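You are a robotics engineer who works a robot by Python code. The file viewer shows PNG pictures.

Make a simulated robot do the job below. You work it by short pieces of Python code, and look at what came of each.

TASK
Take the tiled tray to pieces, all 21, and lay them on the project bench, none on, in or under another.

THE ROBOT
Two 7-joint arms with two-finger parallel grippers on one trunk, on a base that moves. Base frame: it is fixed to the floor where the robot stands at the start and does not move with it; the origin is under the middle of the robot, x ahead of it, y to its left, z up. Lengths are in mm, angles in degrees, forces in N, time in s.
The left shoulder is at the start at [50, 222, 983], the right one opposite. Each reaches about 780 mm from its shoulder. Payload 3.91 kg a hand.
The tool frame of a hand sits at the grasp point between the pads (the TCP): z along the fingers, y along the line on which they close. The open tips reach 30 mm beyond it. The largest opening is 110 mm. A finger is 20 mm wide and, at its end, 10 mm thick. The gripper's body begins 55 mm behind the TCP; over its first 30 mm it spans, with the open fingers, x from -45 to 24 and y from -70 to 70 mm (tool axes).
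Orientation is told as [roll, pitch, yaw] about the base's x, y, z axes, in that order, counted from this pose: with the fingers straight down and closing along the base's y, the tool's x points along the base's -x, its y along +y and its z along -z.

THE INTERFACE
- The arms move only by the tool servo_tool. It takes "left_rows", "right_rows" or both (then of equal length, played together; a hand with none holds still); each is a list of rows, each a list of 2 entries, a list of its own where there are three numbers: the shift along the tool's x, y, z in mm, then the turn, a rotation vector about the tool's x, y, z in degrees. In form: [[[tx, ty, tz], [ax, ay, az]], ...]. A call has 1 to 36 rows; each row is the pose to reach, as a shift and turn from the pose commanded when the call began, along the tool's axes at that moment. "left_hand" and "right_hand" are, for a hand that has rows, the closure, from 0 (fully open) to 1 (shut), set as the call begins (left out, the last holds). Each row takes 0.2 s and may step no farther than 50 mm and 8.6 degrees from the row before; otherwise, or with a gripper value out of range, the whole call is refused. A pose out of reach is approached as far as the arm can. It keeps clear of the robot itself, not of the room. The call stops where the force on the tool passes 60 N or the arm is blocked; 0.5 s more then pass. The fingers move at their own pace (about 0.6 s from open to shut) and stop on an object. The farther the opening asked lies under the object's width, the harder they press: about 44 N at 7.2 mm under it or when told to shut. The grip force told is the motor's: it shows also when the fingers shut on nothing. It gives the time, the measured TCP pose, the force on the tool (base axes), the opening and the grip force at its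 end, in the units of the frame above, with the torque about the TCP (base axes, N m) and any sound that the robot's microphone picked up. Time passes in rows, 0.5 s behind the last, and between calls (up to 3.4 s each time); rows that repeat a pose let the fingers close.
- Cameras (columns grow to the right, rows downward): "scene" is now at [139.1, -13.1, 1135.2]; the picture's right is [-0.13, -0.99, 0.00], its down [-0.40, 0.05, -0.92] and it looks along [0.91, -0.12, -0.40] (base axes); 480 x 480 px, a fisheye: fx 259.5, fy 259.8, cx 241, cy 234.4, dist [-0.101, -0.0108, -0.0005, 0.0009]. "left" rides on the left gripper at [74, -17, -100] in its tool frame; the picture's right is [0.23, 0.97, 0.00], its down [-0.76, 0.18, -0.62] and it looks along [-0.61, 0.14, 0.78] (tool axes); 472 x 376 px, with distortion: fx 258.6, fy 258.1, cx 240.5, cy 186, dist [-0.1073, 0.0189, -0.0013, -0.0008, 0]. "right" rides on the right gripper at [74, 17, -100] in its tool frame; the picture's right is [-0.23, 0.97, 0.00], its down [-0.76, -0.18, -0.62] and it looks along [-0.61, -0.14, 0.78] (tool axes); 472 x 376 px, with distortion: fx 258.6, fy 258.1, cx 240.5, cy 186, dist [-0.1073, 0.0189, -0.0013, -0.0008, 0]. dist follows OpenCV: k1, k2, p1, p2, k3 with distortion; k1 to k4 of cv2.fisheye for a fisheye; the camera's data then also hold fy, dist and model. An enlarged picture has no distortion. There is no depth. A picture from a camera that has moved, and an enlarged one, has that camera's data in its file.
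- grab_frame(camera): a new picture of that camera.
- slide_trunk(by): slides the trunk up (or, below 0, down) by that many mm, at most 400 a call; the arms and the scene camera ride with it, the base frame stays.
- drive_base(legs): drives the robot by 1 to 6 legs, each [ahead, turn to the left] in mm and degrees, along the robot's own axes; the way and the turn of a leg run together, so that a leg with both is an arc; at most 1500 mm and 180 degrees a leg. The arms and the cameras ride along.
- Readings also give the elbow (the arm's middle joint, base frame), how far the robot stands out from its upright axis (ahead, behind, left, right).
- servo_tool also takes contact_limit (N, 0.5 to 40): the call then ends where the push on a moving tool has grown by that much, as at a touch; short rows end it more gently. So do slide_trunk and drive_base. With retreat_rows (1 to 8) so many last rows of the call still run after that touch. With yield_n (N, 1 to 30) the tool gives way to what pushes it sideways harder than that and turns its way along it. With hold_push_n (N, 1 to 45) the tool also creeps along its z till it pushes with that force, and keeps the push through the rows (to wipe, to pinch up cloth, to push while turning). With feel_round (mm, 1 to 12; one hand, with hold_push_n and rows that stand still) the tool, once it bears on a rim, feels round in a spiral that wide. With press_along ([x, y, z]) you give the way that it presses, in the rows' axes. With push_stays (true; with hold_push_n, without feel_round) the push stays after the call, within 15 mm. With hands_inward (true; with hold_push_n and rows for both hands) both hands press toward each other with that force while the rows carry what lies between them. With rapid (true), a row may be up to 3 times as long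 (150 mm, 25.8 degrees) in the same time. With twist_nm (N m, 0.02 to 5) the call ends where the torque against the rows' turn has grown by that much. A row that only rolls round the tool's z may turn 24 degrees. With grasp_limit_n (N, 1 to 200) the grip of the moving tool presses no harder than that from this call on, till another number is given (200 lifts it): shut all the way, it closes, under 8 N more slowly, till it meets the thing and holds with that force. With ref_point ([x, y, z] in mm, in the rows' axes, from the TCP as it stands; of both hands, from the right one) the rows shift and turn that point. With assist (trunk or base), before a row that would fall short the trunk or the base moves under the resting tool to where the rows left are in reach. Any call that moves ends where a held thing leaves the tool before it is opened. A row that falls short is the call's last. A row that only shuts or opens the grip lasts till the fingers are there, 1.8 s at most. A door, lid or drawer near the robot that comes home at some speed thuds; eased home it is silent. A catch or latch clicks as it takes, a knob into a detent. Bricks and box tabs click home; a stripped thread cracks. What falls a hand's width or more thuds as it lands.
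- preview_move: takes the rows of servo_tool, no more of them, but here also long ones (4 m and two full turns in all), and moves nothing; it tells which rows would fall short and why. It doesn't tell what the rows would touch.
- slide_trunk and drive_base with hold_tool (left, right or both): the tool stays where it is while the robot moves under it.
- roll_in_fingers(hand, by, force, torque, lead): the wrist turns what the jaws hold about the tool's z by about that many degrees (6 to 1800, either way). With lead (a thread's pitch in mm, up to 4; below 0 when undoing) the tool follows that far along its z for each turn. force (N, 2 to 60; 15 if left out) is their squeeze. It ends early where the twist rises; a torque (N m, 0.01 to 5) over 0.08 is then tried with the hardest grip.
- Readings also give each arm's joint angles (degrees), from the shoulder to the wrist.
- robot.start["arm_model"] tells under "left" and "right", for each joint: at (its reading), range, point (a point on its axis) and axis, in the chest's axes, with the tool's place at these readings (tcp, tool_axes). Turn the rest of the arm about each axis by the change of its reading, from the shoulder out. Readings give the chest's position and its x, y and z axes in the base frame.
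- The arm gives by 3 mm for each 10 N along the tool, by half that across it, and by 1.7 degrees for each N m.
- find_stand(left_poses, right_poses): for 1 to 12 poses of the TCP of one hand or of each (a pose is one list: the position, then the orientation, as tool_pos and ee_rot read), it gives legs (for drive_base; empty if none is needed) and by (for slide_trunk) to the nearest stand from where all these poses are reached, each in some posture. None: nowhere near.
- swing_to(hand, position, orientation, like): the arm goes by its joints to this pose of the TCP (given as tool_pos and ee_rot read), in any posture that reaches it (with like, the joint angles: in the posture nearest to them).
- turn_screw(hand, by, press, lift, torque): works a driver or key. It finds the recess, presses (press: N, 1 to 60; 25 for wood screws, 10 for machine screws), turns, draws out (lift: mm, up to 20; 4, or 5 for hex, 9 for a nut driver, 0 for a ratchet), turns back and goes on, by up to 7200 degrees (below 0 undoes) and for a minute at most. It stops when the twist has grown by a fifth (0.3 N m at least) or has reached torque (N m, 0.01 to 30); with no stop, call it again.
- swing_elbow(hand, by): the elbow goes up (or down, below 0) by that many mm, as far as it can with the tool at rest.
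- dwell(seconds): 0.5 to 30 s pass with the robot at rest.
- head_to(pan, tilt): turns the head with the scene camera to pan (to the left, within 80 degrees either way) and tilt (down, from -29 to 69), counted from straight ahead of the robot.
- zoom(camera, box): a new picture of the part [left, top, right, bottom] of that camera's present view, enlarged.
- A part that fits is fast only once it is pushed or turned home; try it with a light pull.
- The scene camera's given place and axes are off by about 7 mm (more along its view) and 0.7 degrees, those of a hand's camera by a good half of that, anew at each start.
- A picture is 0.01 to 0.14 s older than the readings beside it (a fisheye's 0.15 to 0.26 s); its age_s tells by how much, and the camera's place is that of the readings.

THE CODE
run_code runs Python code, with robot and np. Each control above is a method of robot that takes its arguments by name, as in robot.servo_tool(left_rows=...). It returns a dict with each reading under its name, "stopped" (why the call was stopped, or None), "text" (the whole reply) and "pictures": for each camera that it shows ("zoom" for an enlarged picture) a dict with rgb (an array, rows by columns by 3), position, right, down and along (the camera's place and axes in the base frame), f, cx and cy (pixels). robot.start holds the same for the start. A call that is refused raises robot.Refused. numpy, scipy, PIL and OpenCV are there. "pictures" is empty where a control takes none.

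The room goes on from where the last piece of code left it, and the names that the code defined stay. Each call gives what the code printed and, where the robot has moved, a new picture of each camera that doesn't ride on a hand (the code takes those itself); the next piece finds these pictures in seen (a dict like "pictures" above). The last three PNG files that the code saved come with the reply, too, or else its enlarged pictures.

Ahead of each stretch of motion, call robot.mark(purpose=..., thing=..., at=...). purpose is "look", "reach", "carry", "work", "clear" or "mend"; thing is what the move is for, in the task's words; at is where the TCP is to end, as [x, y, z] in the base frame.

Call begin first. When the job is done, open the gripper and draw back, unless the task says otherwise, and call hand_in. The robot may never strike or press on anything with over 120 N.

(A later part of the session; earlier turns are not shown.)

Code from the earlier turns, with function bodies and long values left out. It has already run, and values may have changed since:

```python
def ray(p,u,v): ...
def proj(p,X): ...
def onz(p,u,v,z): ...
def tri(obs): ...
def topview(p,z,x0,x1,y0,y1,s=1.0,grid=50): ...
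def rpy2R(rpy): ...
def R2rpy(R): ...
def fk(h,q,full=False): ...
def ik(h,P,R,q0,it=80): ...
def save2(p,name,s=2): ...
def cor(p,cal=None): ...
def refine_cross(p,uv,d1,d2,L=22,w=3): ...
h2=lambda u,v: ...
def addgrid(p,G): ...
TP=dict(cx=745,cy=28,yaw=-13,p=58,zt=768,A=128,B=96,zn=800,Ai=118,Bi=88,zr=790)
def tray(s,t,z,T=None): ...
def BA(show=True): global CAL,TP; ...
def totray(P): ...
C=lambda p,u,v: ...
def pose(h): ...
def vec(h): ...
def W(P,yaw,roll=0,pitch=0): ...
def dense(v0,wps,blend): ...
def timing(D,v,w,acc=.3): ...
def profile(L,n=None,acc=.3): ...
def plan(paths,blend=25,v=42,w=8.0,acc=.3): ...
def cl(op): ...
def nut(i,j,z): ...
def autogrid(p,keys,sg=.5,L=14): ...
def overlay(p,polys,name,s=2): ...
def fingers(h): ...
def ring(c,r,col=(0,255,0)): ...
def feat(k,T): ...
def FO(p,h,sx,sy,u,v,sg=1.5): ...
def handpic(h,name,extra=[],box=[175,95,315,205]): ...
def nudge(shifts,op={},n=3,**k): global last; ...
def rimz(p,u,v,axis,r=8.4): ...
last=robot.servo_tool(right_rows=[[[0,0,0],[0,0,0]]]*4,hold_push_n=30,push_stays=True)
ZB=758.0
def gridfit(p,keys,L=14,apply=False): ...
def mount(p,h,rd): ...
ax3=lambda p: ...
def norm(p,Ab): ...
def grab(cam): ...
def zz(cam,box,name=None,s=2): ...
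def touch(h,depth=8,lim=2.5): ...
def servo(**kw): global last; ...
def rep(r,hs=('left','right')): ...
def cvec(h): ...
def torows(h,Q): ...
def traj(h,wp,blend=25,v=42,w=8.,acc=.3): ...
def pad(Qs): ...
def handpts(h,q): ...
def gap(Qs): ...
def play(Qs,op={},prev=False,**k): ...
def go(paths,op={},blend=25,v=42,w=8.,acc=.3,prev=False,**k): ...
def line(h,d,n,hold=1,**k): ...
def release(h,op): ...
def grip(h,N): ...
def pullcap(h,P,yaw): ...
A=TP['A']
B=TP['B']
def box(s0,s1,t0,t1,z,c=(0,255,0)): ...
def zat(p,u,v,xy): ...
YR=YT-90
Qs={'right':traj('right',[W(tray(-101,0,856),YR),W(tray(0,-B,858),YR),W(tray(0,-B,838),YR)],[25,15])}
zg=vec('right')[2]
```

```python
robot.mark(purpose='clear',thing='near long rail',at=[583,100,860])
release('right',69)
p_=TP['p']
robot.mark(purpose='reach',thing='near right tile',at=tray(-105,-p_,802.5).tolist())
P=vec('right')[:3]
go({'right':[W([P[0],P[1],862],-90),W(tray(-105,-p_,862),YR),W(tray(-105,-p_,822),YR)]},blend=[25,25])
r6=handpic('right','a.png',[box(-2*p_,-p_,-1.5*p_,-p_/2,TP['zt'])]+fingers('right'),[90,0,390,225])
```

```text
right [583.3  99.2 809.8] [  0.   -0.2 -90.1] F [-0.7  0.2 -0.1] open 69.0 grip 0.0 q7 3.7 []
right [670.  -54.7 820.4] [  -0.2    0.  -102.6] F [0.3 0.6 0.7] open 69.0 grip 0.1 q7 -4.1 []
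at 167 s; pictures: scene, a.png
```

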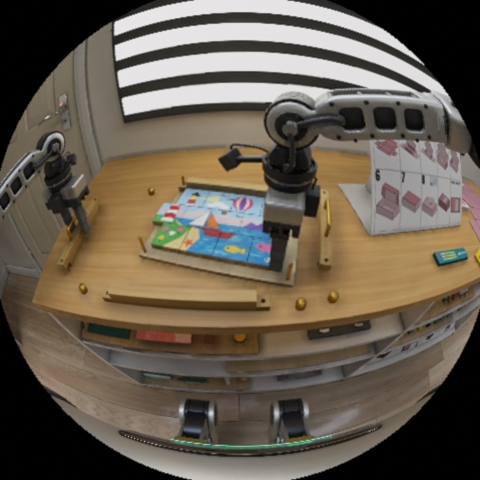

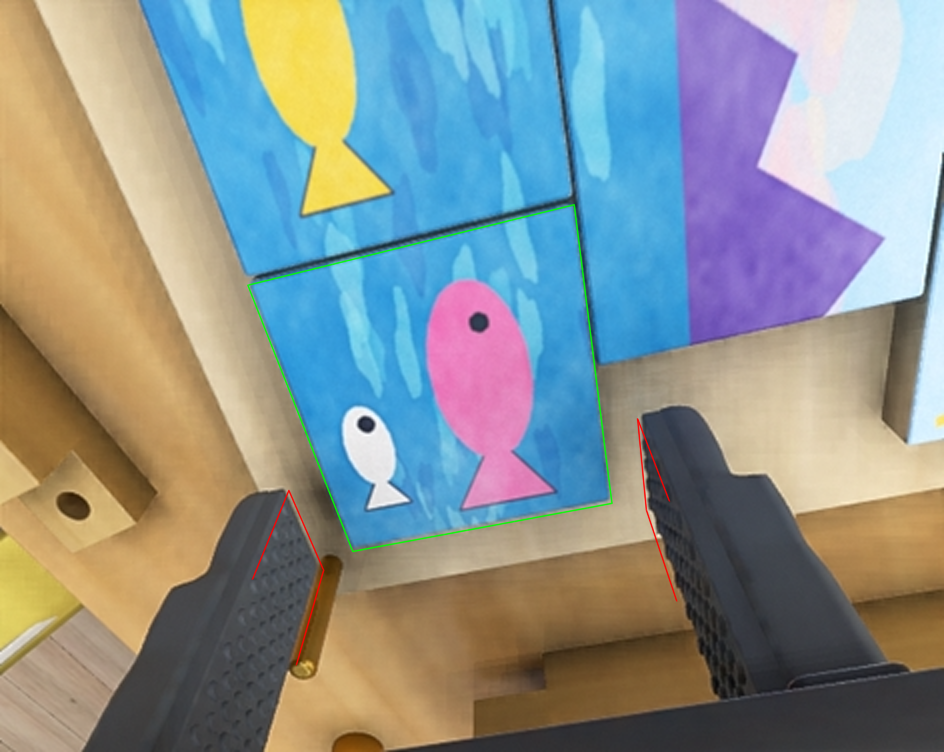

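```python
ZG={'right':802.5,'left':804.}
def carry_tile(h,s,t,sg,spot,name):
    # sg: side (in s) on which the tile is gripped; spot: where the tile's middle is to lie
    grip(h,200); zg=vec(h)[2]
    assert 55<last[h+'_opening']<60, 'no tile'
    y1=-90 if h=='right' else 270; y0=YR if h=='right' else YR+360
    T=[spot[0],spot[1]+sg*16.7]
    robot.mark(purpose='carry',thing=name,at=[T[0],T[1],zg-10.8])
    go({h:[W(tray(s+sg*3,t+np.sign(t)*1.5,868),y0),W(T+[864],y1),W(T+[zg-10.8+4],y1)]},blend=[22,28])
    assert 55<last[h+'_opening']<60, 'lost'
    assert touch(h,10), 'no touch'
    print('placed dz',round(vec(h)[2]-zg,1))
go({'right':[W(tray(-104.3,-p_,ZG['right']),YR)]},v=12)
assert abs(last['right_ft_force'][2])<3
carry_tile('right',-104.3,-p_,-1,(676,-355),'near right tile')
r6=zz('right',[60,0,420,215],'a.png'); s6=zz('scene',[330,190,470,330],'c.png')
```

```text
right [669.1 -53.8 801.5] [  -0.2    0.  -102.6] F [ 0.2  0.9 -0.4] open 69.0 grip 0.0 q7 -3.1 []
right [669.  -53.8 801.3] [  -0.2    0.  -102.6] F [ 0.4  0.1 -0.6] open 56.8 grip 43.7 q7 -3.0 []
right [ 675.8 -371.1  795. ] [  0.1   0.  -90.3] F [-0.1  0.  -0.6] open 56.8 grip 43.9 q7 -59.6 []
right [ 676.8 -372.6  790.5] [  0.1   0.  -90.3] F [-0.4  0.7  0.9] open 56.8 grip 43.9 q7 -59.5 ['stopped in row 3 (right hand): the force on the tool changed by as much as was asked; the ']
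placed dz -10.8
at 174 s; pictures: scene, a.png, c.png
```

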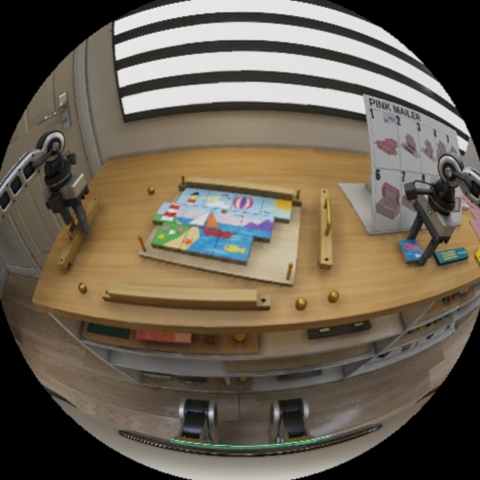

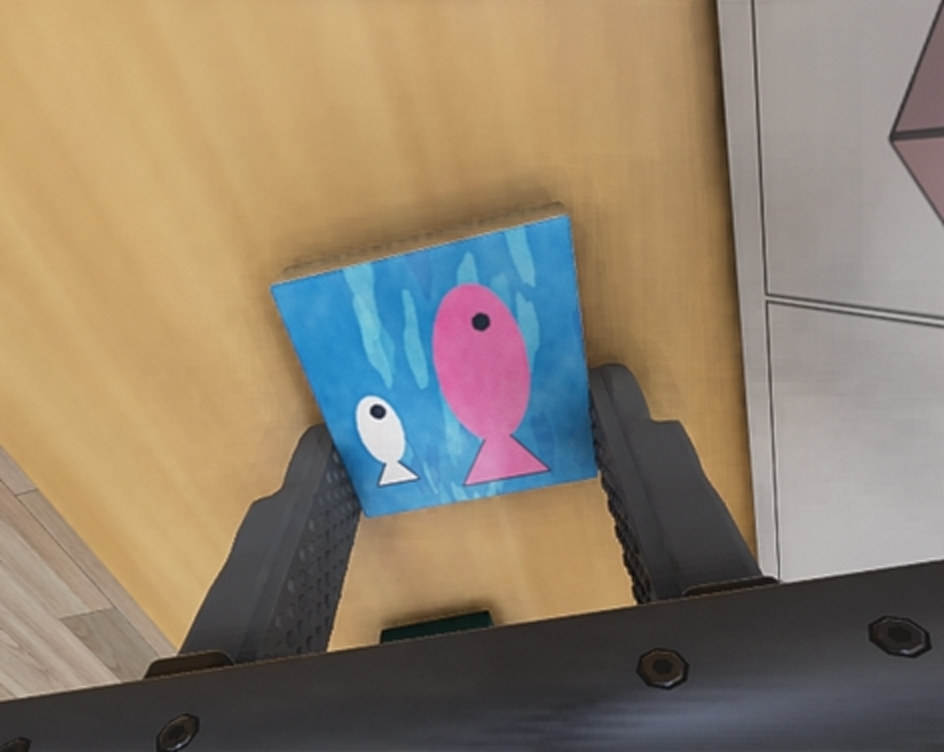

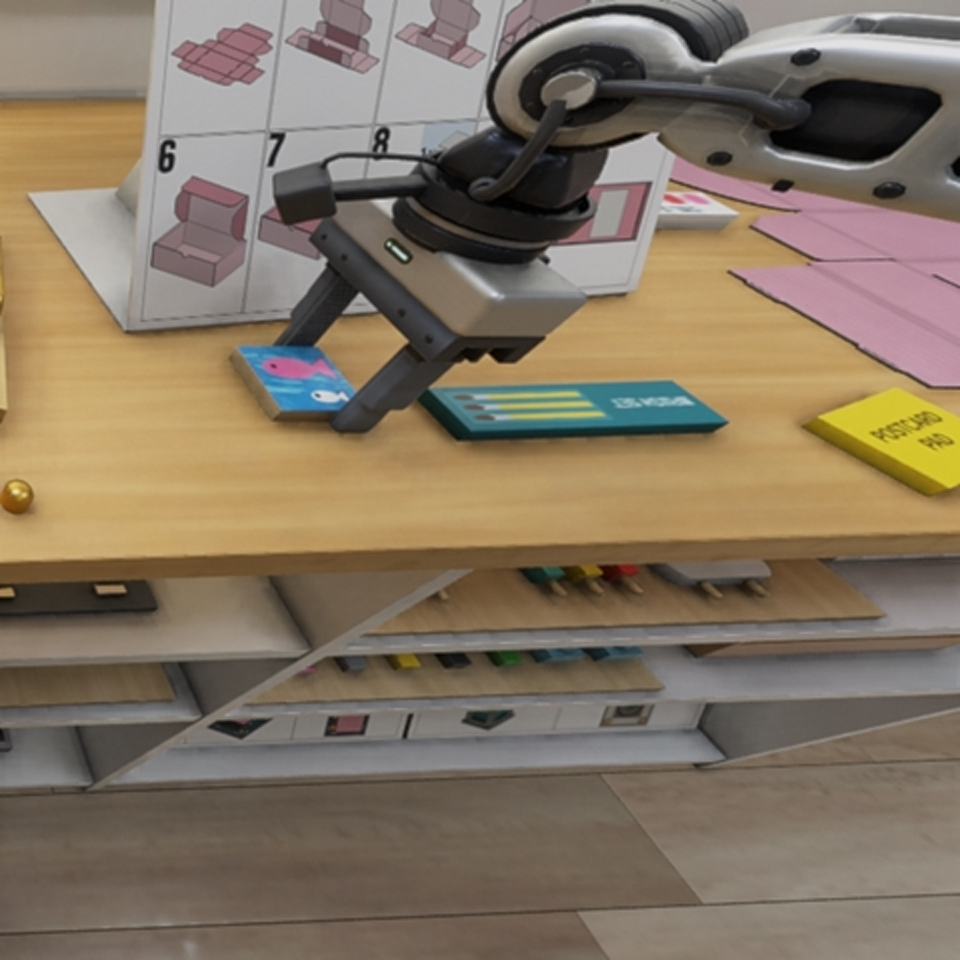

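```python
for nm,u,v in[('board',718,5),('board',754,570),('bench edge',2,435),('bench edge',175,652)]: print(nm,onz(cor(r6),*h2(u,v),ZB))
robot.mark(purpose='clear',thing='near right tile',at=[677,-372,860])
release('right',69)
YL=YR+360
P=vec('left')[:3]
Qs={'left':traj('left',[W([P[0],P[1],868],180),W(tray(0,B,868),YL-4),W(tray(0,B,838),YL)],[20,20])}
play(Qs,prev=True)
robot.mark(purpose='reach',thing='far long rail',at=tray(0,B,817).tolist())
play(Qs,op={'left':36})
l6=handpic('left','a.png',[box(-A+10,A-10,B-10,B+10,798)]+fingers('left'),[110,5,370,215])
```

```text
board [ 735.5 -304.3  758. ]
board [ 747.9 -437.2  758. ]
bench edge [ 562.3 -347.9  758. ]
bench edge [ 560.8 -433.2  758. ]
right [ 676.8 -372.6  790.6] [  0.1   0.1 -89.7] F [0.3 0.2 0.2] open 68.7 grip 0.1 q7 -60.0 []
14 every row is in reach gap [560. 560. 540. 499. 460. 423. 390. 360. 334. 313. 294. 270. 258. 256.]
left [845.2  12.8 836.3] [  -0.2   -0.1 -102.7] F [-0.4 -0.4 -0.5] open 36.1 grip 0.1 q7 114.4 []
at 178 s; pictures: scene, a.png
```

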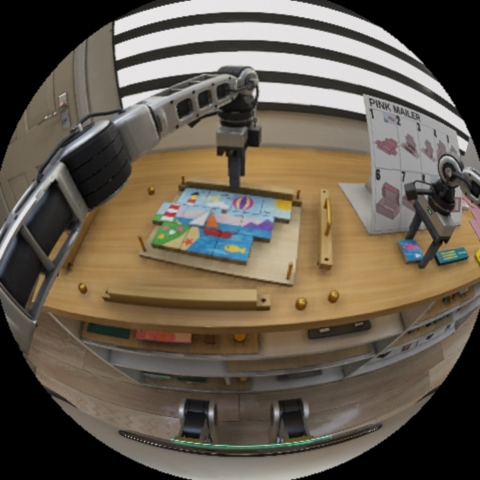

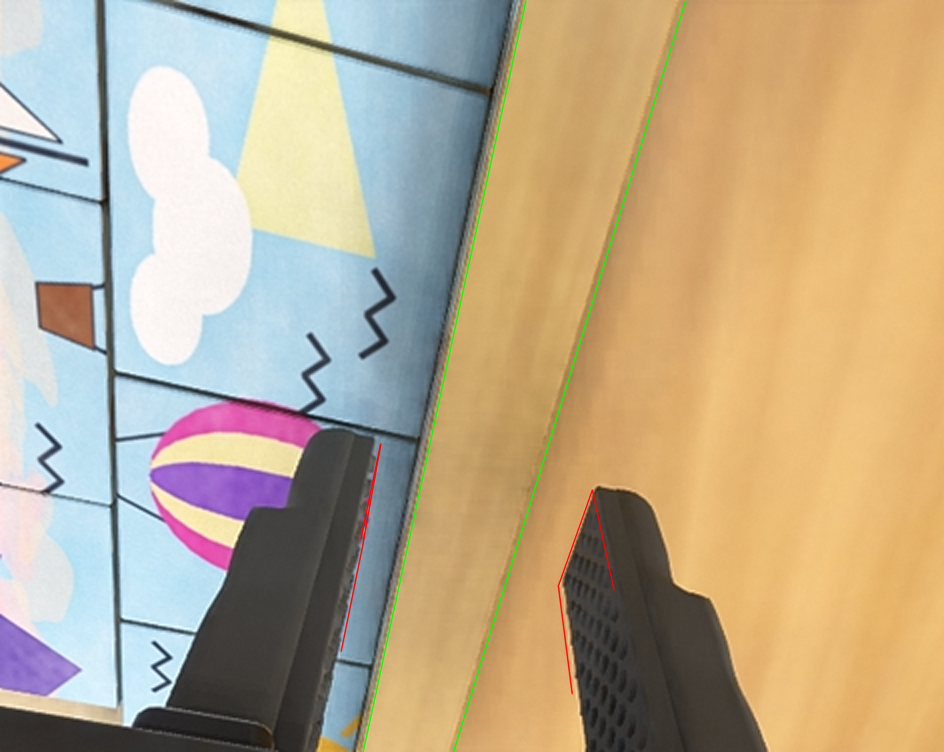

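```python
go({'left':[W(tray(0,B-.6,817.5),YL)]},v=10)
assert abs(last['left_ft_force'][2])<3
grip('left',200); zg=vec('left')[2]; assert 18<last['left_opening']<21
robot.mark(purpose='carry',thing='far long rail',at=[705,414,zg-11])
line('left',[0,0,47],10,hold=0,contact_limit=5)
assert not last['stopped'] and last['left_opening']>18 and last['left_ft_force'][2]>-3
l6=zz('left',[110,0,370,215],'a.png'); s6=zz('scene',[150,120,330,300],'c.png')
pp={'left':[W([838,30,886],YL-3),W([705,414,886],180),W([705,414,zg-10.8+4],180)]}
go(pp,blend=[12,22],v=38,w=7,prev=True)
```

```text
left [844.   12.6 818.4] [  -0.2    0.  -102.8] F [-0.2 -0.7 -0.6] open 36.1 grip 0.1 q7 115.8 []
left [844.4  12.6 818.5] [  -0.1    0.  -102.8] F [ 0.9 -0.1 -0.3] open 19.0 grip 44.1 q7 115.8 []
left [844.2  15.3 864.3] [  -0.2    0.  -102.8] F [ 1.2 -0.4 -0.3] open 19.0 grip 43.6 q7 113.9 []
16 every row is in reach gap [264. 280. 305. 324. 345. 369. 396. 426. 460. 495. 532. 571. 606. 610. 610. 610.]
at 182 s; pictures: scene, a.png, c.png
```

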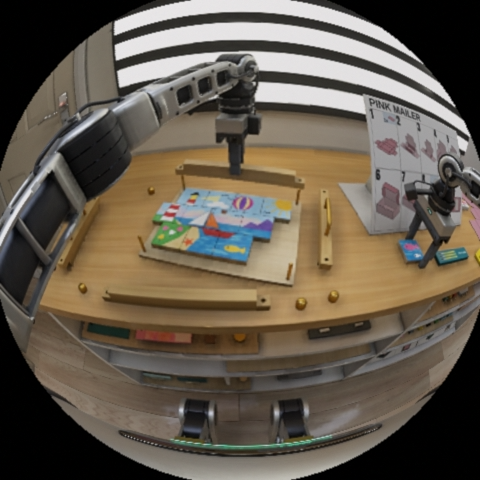

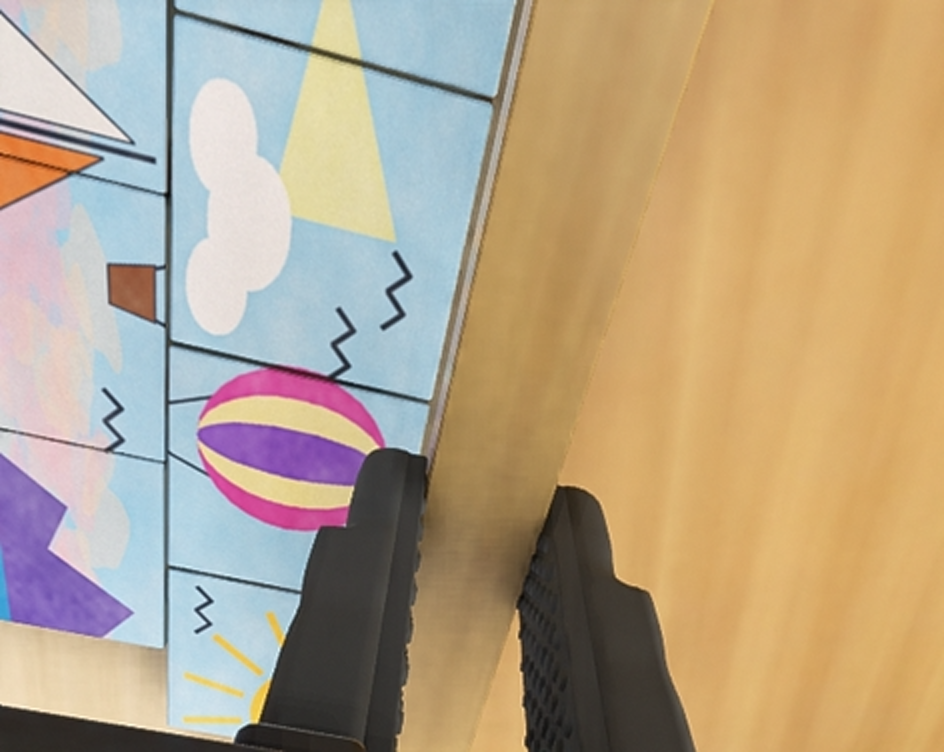

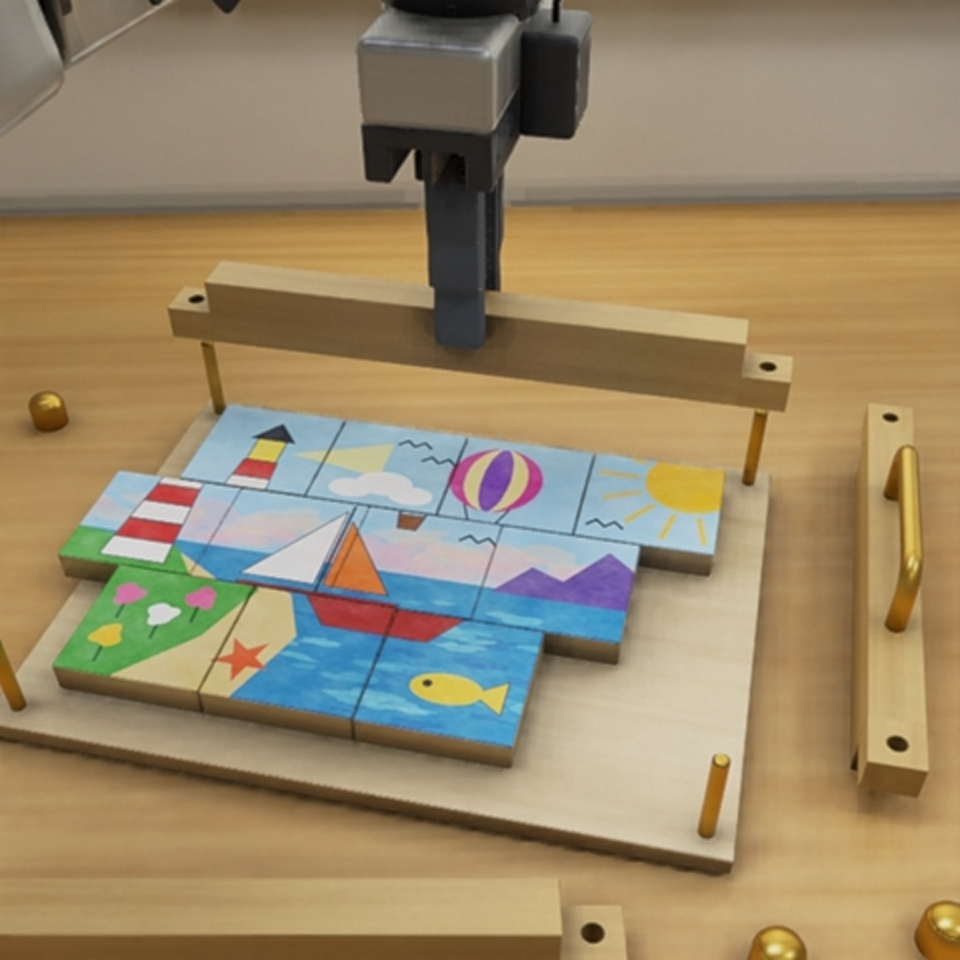

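```python
go(pp,blend=[12,20],v=32,w=7)
assert last['left_opening']>18
print(touch('left',10), vec('left')[2]-zg)
l6=zz('left',[40,0,440,235],'a.png')
TILES={}
for r_,t_ in(('N',-1),('M',0),('F',1)):
    for k in range(4): TILES[r_+str(k+1)]=np.array([(1.5-k)*p_+(0 if t_ else 28.2+.4*k),t_*p_])
del TILES['N4']
def tilepic(name='c.png'):
    p=zz('scene',[135,150,315,300]); overlay(p,[box(s-29,s+29,t-29,t+29,TP['zt']) for s,t in TILES.values()],name); return p
s6=tilepic()
```

```text
left [705.6 414.2 810.2] [   0.    -0.1 -179.9] F [-0.4  0.5 -1.8] open 19.0 grip 43.7 q7 20.9 []
left [704.8 414.6 809.8] [   0.    -0.2 -179.9] F [-0.5  0.4  0. ] open 19.0 grip 43.7 q7 20.9 ['stopped in row 3 (left hand): the force on the tool changed by as much as was asked; the c']
stopped in row 3 (left hand): the force on the tool changed by as much as was asked; the commanded pose now lies on the row's line, as far along as the tool got -8.700000000000045
at 187 s; pictures: scene, a.png, c.png
```

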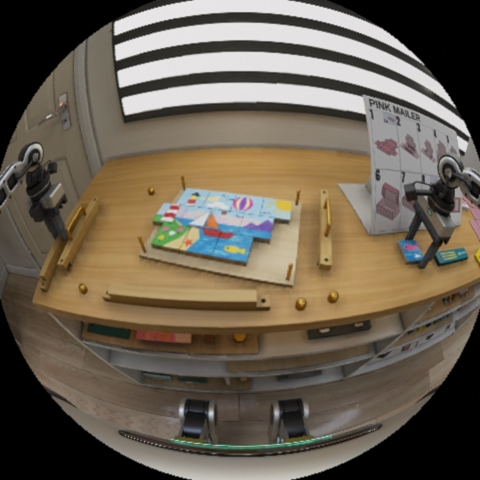

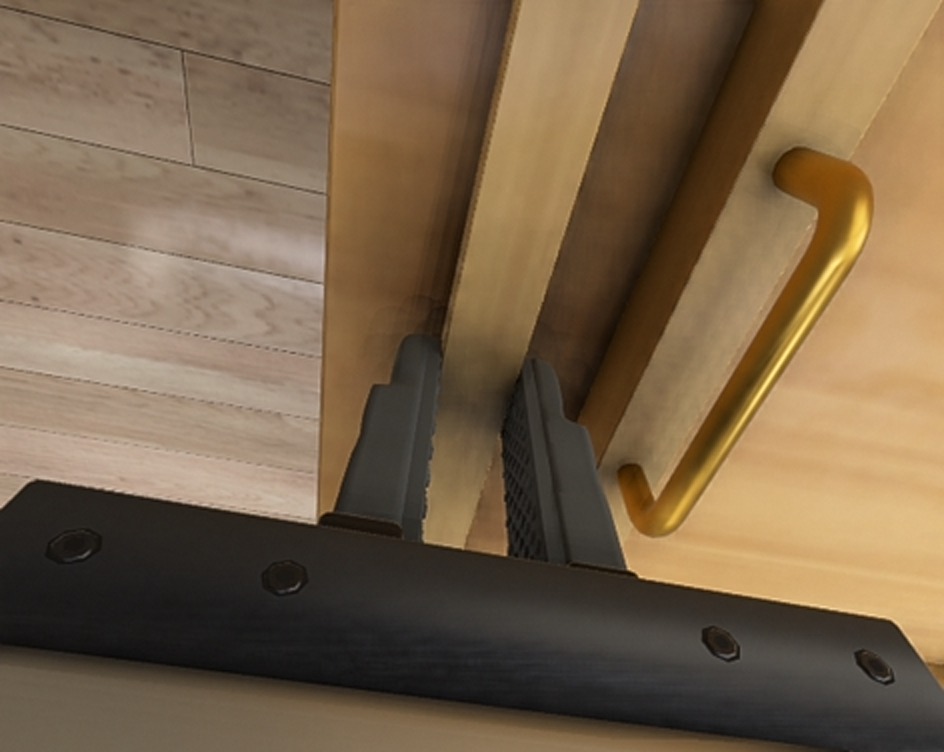

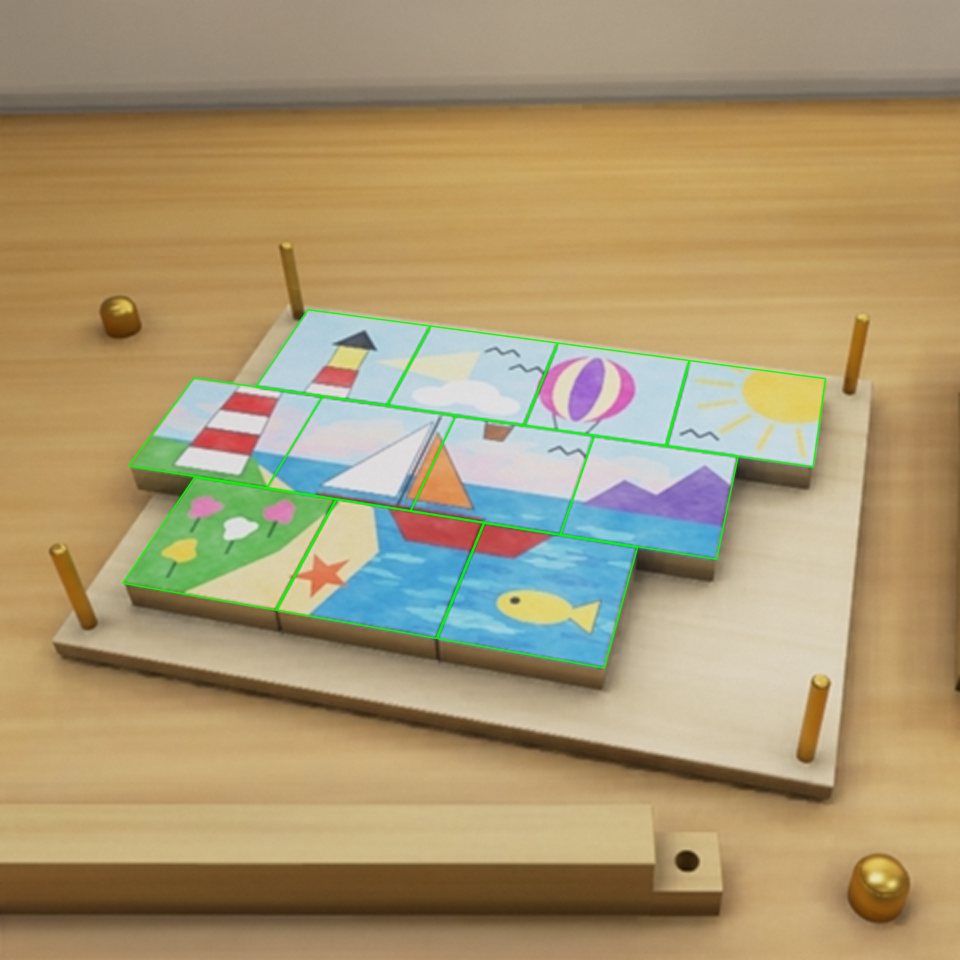

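```python
def timing(D,v,w,acc=.3):
    d=np.diff(D,axis=0); ds=np.linalg.norm(d[:,:3],axis=1); s=np.cumsum(ds)-ds/2; L=ds.sum()
    vv=np.minimum(v,np.minimum(20+.5*(L-s),26+.6*s))
    return np.r_[0,np.cumsum(np.maximum(ds/vv,np.linalg.norm(d[:,3:],axis=1)/w)+1e-9)]
def take(h,key,spot,name,prevname,op=67,look=False):
    sg=-1 if h=='right' else 1; y0=YR if h=='right' else YR+360
    s,t=TILES[key]; s=s+sg*16.7; P=vec(h)[:3]; yaw=cvec(h)[5]%360-(360 if h=='right' else 0)
    robot.mark(purpose='reach',thing=name,at=tray(s,t,ZG[h]).tolist())
    Q={h:traj(h,[W([P[0],P[1],866],yaw),W(tray(s,t,866),y0),W(tray(s,t,ZG[h]),y0)],[28,22])}
    assert gap(Q).min()>40
    play(Q,op={h:op})
    e=totray(vec(h)[:3])-[s,t,ZG[h]]; print('err',e)
    assert not last['stopped'] and np.linalg.norm(last[h+'_ft_force'])<3.5 and np.abs(e).max()<3.2
    carry_tile(h,s,t,sg,spot,name); del TILES[key]
    pic=zz(h,[60,0,420,215],'a.png')
    robot.mark(purpose='clear',thing=name,at=[spot[0],spot[1]+sg*16.7,866])
    release(h,op)
robot.mark(purpose='clear',thing='far long rail',at=[705,414,866])
release('left',32)
take('right','F4',(682,-283),'far right tile','')
s6=tilepic()
```

```text
left [704.7 414.6 809.8] [   0.    -0.2 -179.9] F [-0.6 -0.6  0.1] open 31.9 grip 0.0 q7 20.9 []
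right [781.9 -78.2 803.5] [   0.     0.1 -102.4] F [-0.6  0.  -0.1] open 66.7 grip 0.0 q7 -25.2 []
err [ 1.5 -1.7  1. ]
right [781.8 -78.2 804. ] [   0.     0.  -102.4] F [ 0.  -1.  -0.2] open 56.8 grip 43.9 q7 -25.1 []
right [ 681.5 -298.8  798.2] [ -0.1   0.  -90.2] F [ 0.9 -0.7  0.2] open 56.8 grip 43.9 q7 -47.3 []
right [ 680.3 -298.4  793.1] [ -0.1   0.1 -90.2] F [-0.7 -1.1 -0.3] open 56.8 grip 44.0 q7 -47.2 ['stopped in row 3 (right hand): the force on the tool changed by as much as was asked; the ']
placed dz -10.9
right [ 680.3 -298.4  793.1] [ -0.1   0.1 -90.2] F [ 0.  -0.5  0.7] open 66.6 grip 0.0 q7 -47.2 []
at 196 s; pictures: scene, a.png, c.png
```

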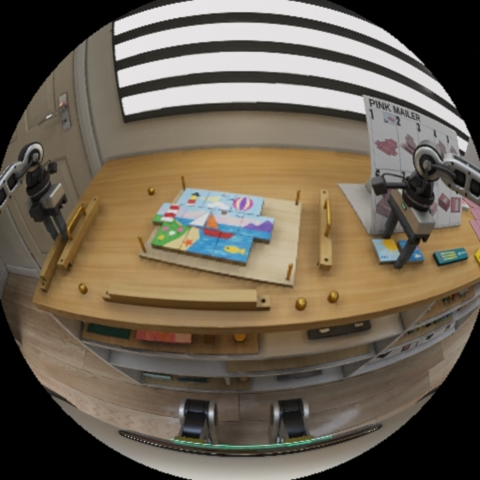

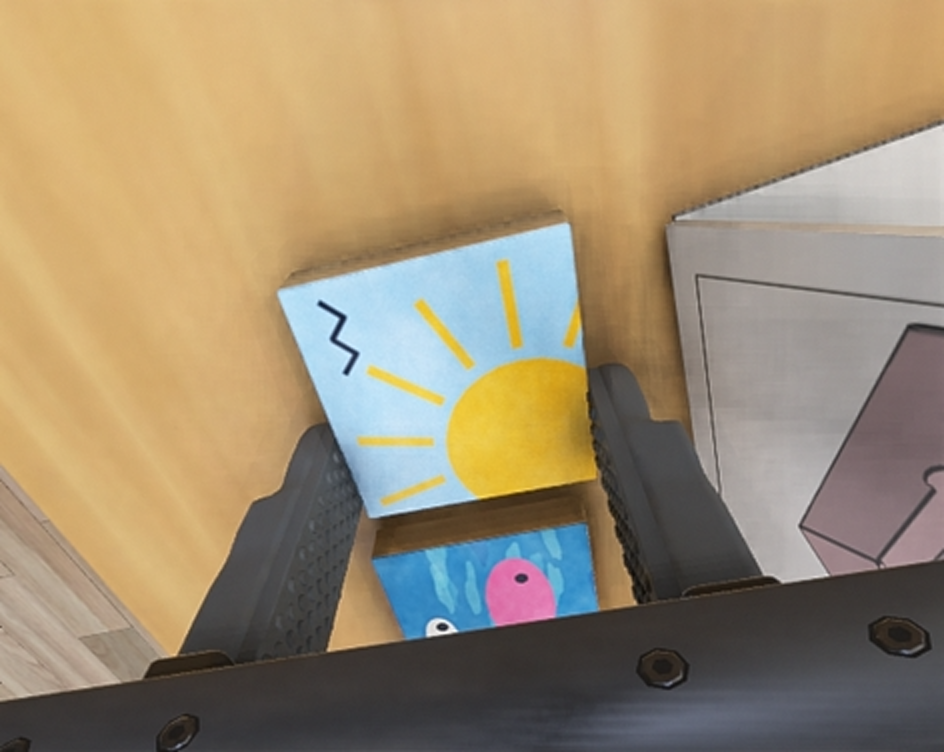

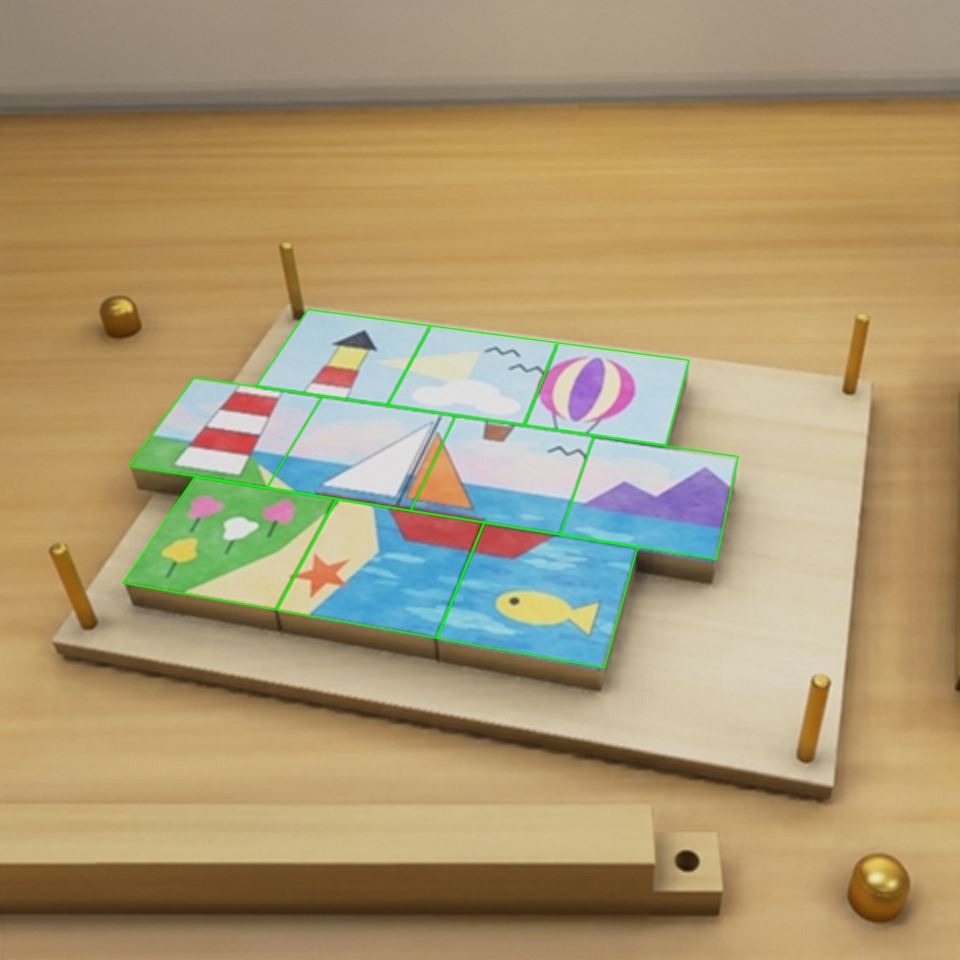

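```python
take('right','M4',(688,-211),'right tile of the middle row','')
s6=tilepic()
```

```text
right [733.1 -39.  803. ] [  -0.2    0.  -102.6] F [-0.2  0.3 -0.6] open 66.6 grip 0.1 q7 -13.4 []
err [-0.4  0.5  0.5]
right [733.  -39.1 803.5] [  -0.2    0.  -102.6] F [-0.6  0.4  0.1] open 56.5 grip 44.3 q7 -13.4 []
right [ 687.3 -228.4  797.2] [  0.2  -0.1 -89.9] F [0.4 0.1 0. ] open 56.5 grip 43.8 q7 -36.4 []
right [ 687.6 -228.1  794.1] [  0.2   0.  -89.9] F [0.5 1.2 0.8] open 56.5 grip 44.6 q7 -36.4 ['stopped in row 3 (right hand): the force on the tool changed by as much as was asked; the ']
placed dz -9.4
right [ 687.5 -228.1  794.1] [  0.2   0.  -89.9] F [ 0.4 -0.7  0.3] open 66.7 grip 0.1 q7 -36.4 []
at 205 s; pictures: scene, a.png, c.png
```

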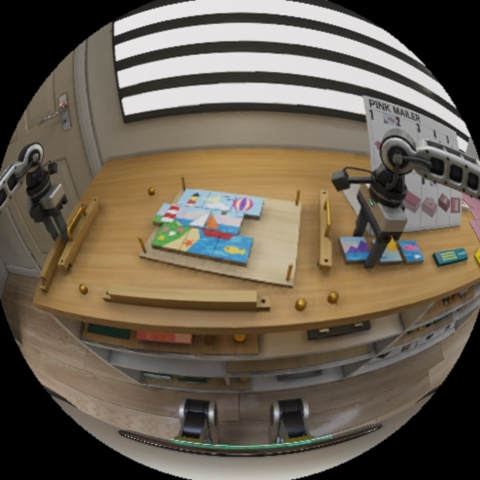

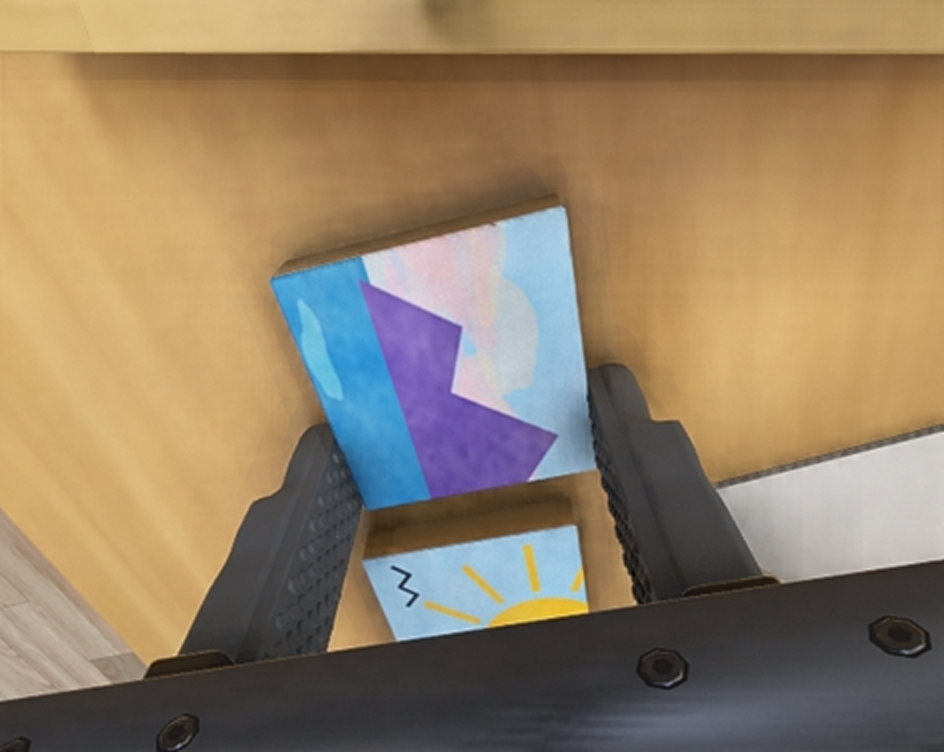

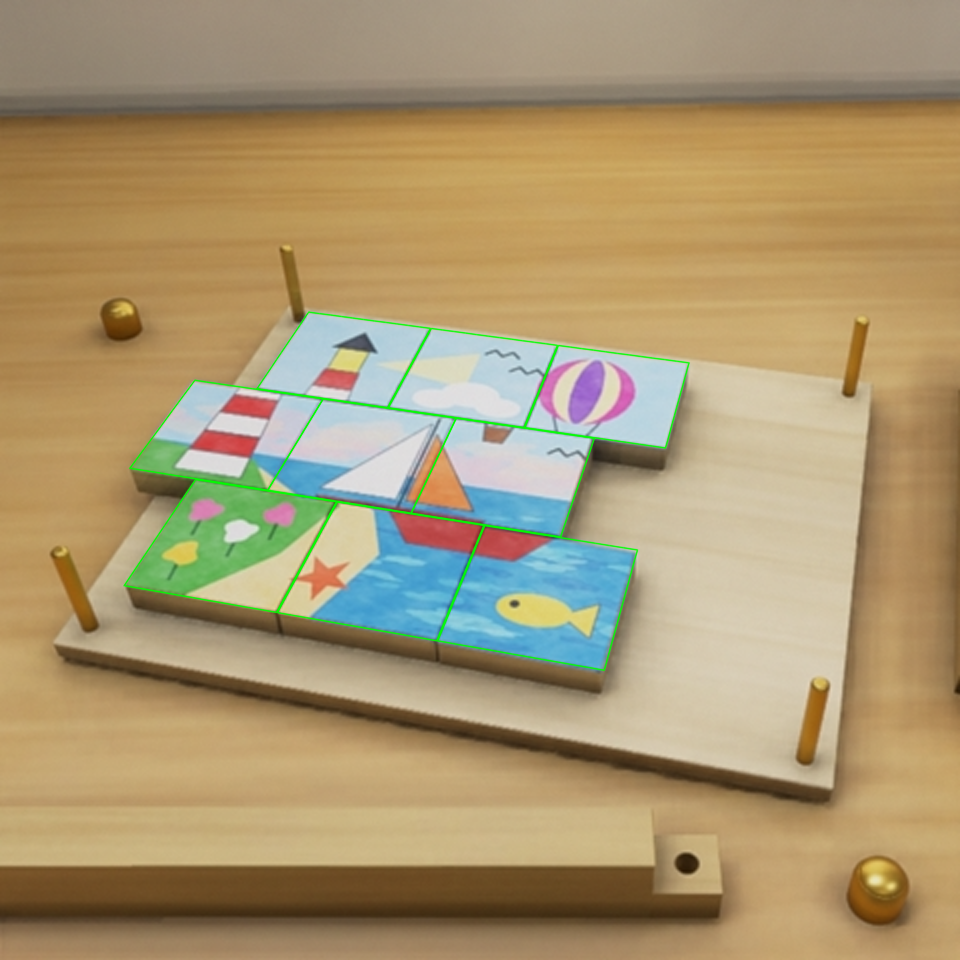

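```python
take('right','N3',(606,-388),'third tile of the near row','')
s6=tilepic()
```

```text
right [682.2   4.3 802.5] [   0.2    0.1 -102.7] F [ 1.3 -0.4  0.1] open 66.7 grip 0.1 q7 -1.1 []
err [ 1.6 -0.3  0. ]
right [682.5   4.1 802.2] [   0.2    0.1 -102.7] F [ 0.5  0.1 -0.4] open 56.7 grip 43.7 q7 -1.1 []
right [ 607.7 -406.8  793.9] [ -0.1  -0.2 -90.3] F [-0.5  0.3  0.2] open 56.7 grip 43.9 q7 -62.5 []
right [ 606.  -404.6  791.8] [ -0.1  -0.2 -90.3] F [-0.5 -0.5  1.1] open 56.7 grip 43.9 q7 -62.3 ['stopped in row 3 (right hand): the force on the tool changed by as much as was asked; the ']
placed dz -10.4
right [ 606.  -404.6  791.8] [ -0.1  -0.2 -90.3] F [0.  0.6 0.3] open 66.9 grip 0.0 q7 -62.3 []
at 214 s; pictures: scene, a.png, c.png
```

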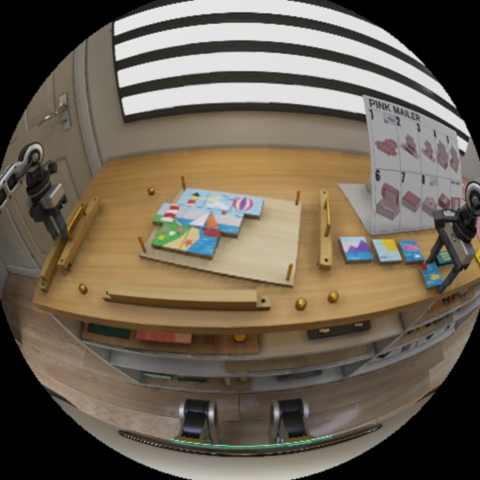

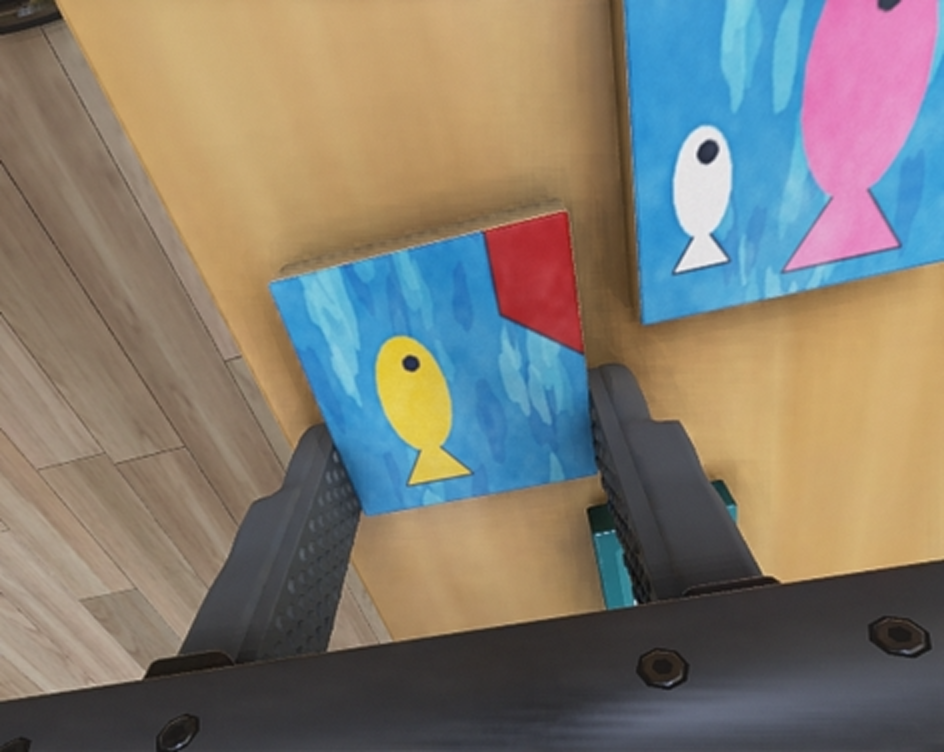

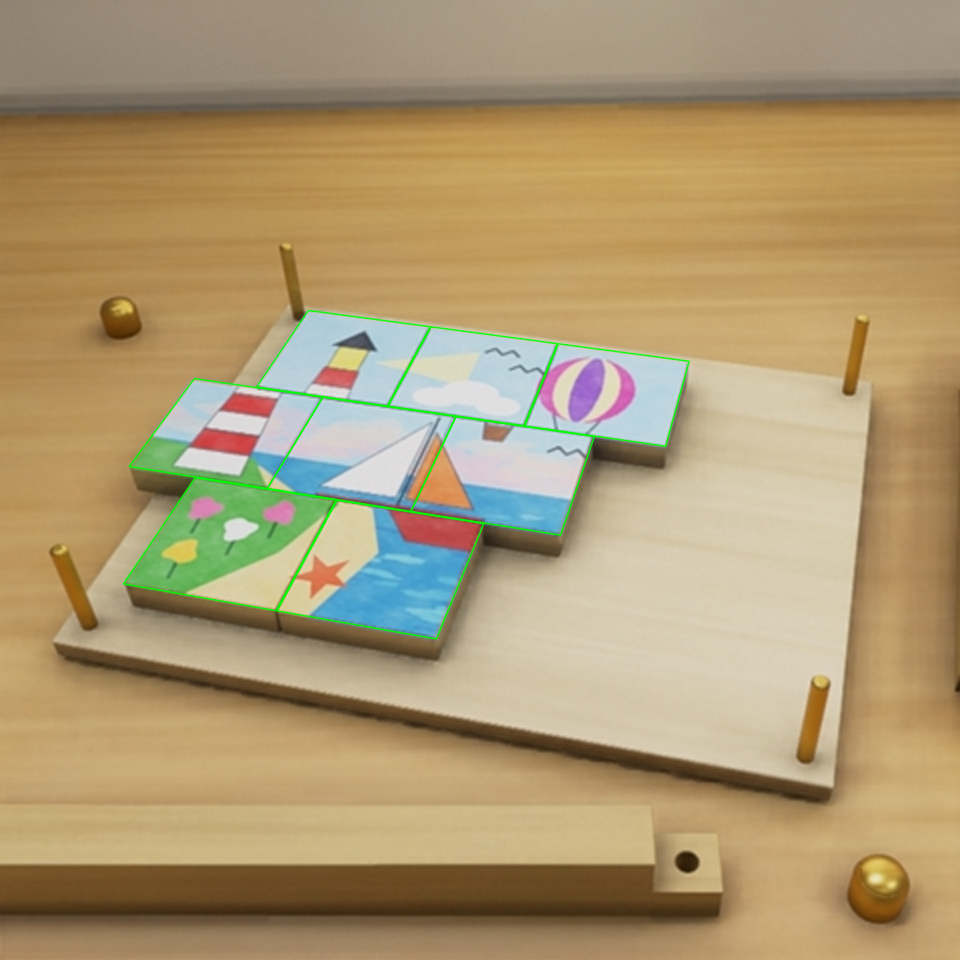

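```python
take('right','F3',(603,-293),'balloon tile','')
s6=tilepic()
```

```text
right [795.6 -23.4 802.5] [   0.     0.1 -102.7] F [-0.3  0.  -0.5] open 66.9 grip 0.0 q7 -25.1 []
err [-0.4 -0.4  0. ]
right [795.4 -22.7 803.4] [  -0.1    0.1 -102.7] F [-0.6 -0.4  0. ] open 56.7 grip 43.9 q7 -24.9 []
right [ 603.6 -310.   795.7] [  0.    0.  -89.8] F [ 0.1 -0.9  0.1] open 56.7 grip 44.3 q7 -42.8 []
right [ 603.5 -310.4  793.2] [ -0.1   0.1 -89.8] F [0.3 0.1 1.1] open 56.7 grip 43.6 q7 -42.8 ['stopped in row 3 (right hand): the force on the tool changed by as much as was asked; the ']
placed dz -10.2
right [ 603.5 -310.4  793.1] [ -0.1   0.1 -89.8] F [ 0.9 -0.4  0.2] open 66.9 grip 0.0 q7 -42.8 []
at 223 s; pictures: scene, a.png, c.png
```

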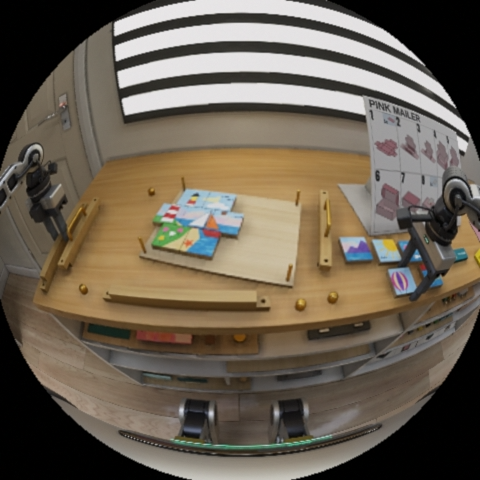

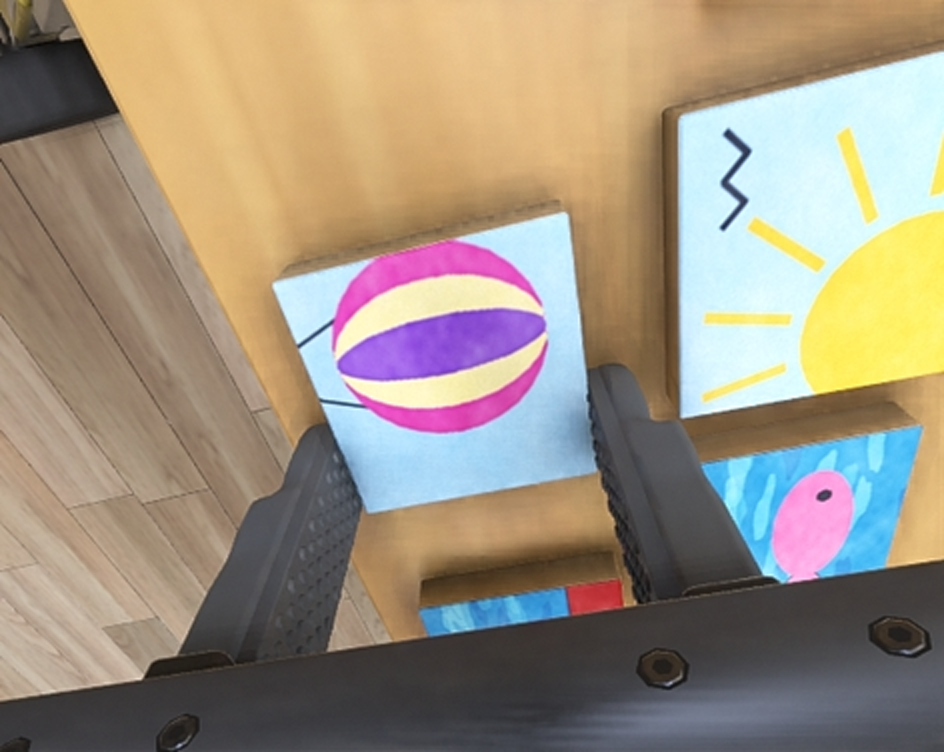

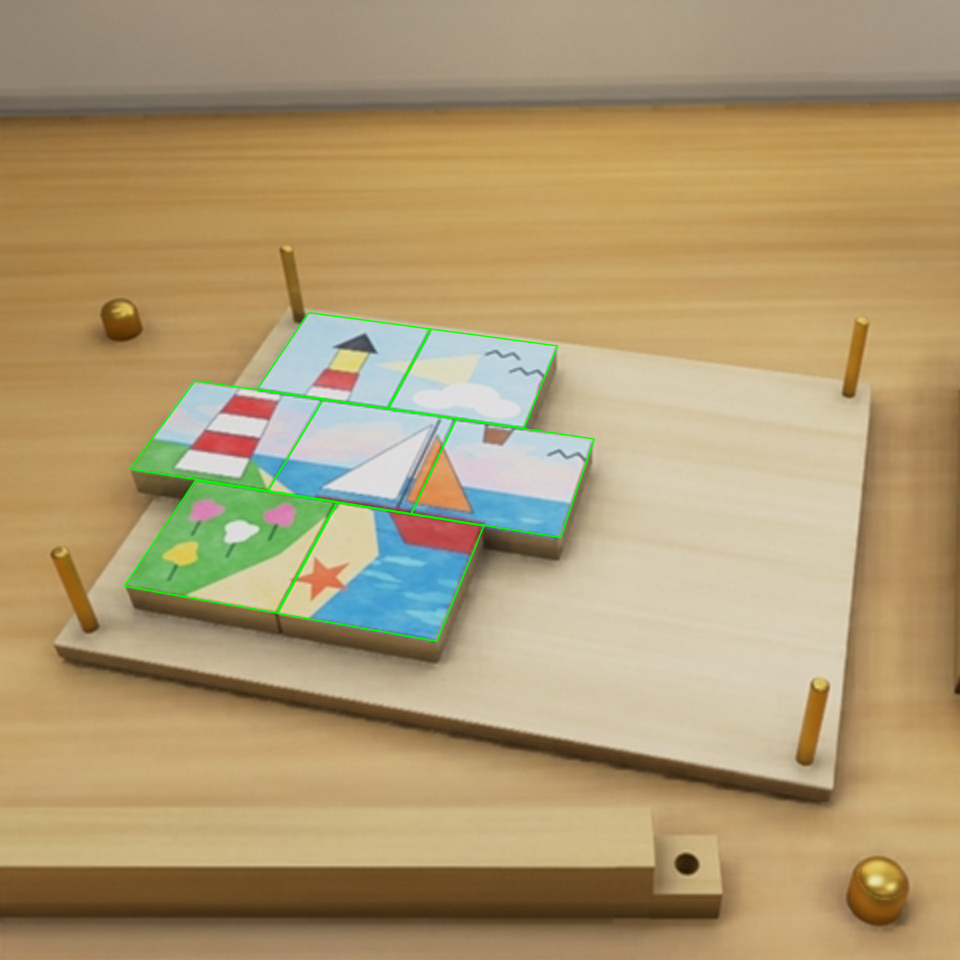

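```python
take('right','M3',(606,-214),'orange sail tile','')
s6=tilepic()
```

```text
right [744.2  18.4 800.9] [   0.     0.3 -102.8] F [0.4 1.4 0.1] open 66.9 grip 0.0 q7 -12.4 []
err [ 0.  -1.3 -1.6]
right [744.2  18.4 801.1] [   0.     0.3 -102.8] F [ 0.1 -0.2  0.3] open 56.7 grip 44.0 q7 -12.4 []
right [ 605.8 -231.5  796.6] [ -0.1  -0.1 -89.9] F [-1.5  0.1 -1.4] open 56.7 grip 44.1 q7 -26.3 []
right [ 606.5 -230.7  792.6] [  0.   -0.1 -89.9] F [0.2 0.6 0.2] open 56.7 grip 44.0 q7 -26.2 ['stopped in row 3 (right hand): the force on the tool changed by as much as was asked; the ']
placed dz -8.5
right [ 606.4 -230.7  792.5] [  0.   -0.1 -89.9] F [-0.2  0.   0.2] open 66.8 grip 0.2 q7 -26.2 []
at 233 s; pictures: scene, a.png, c.png
```

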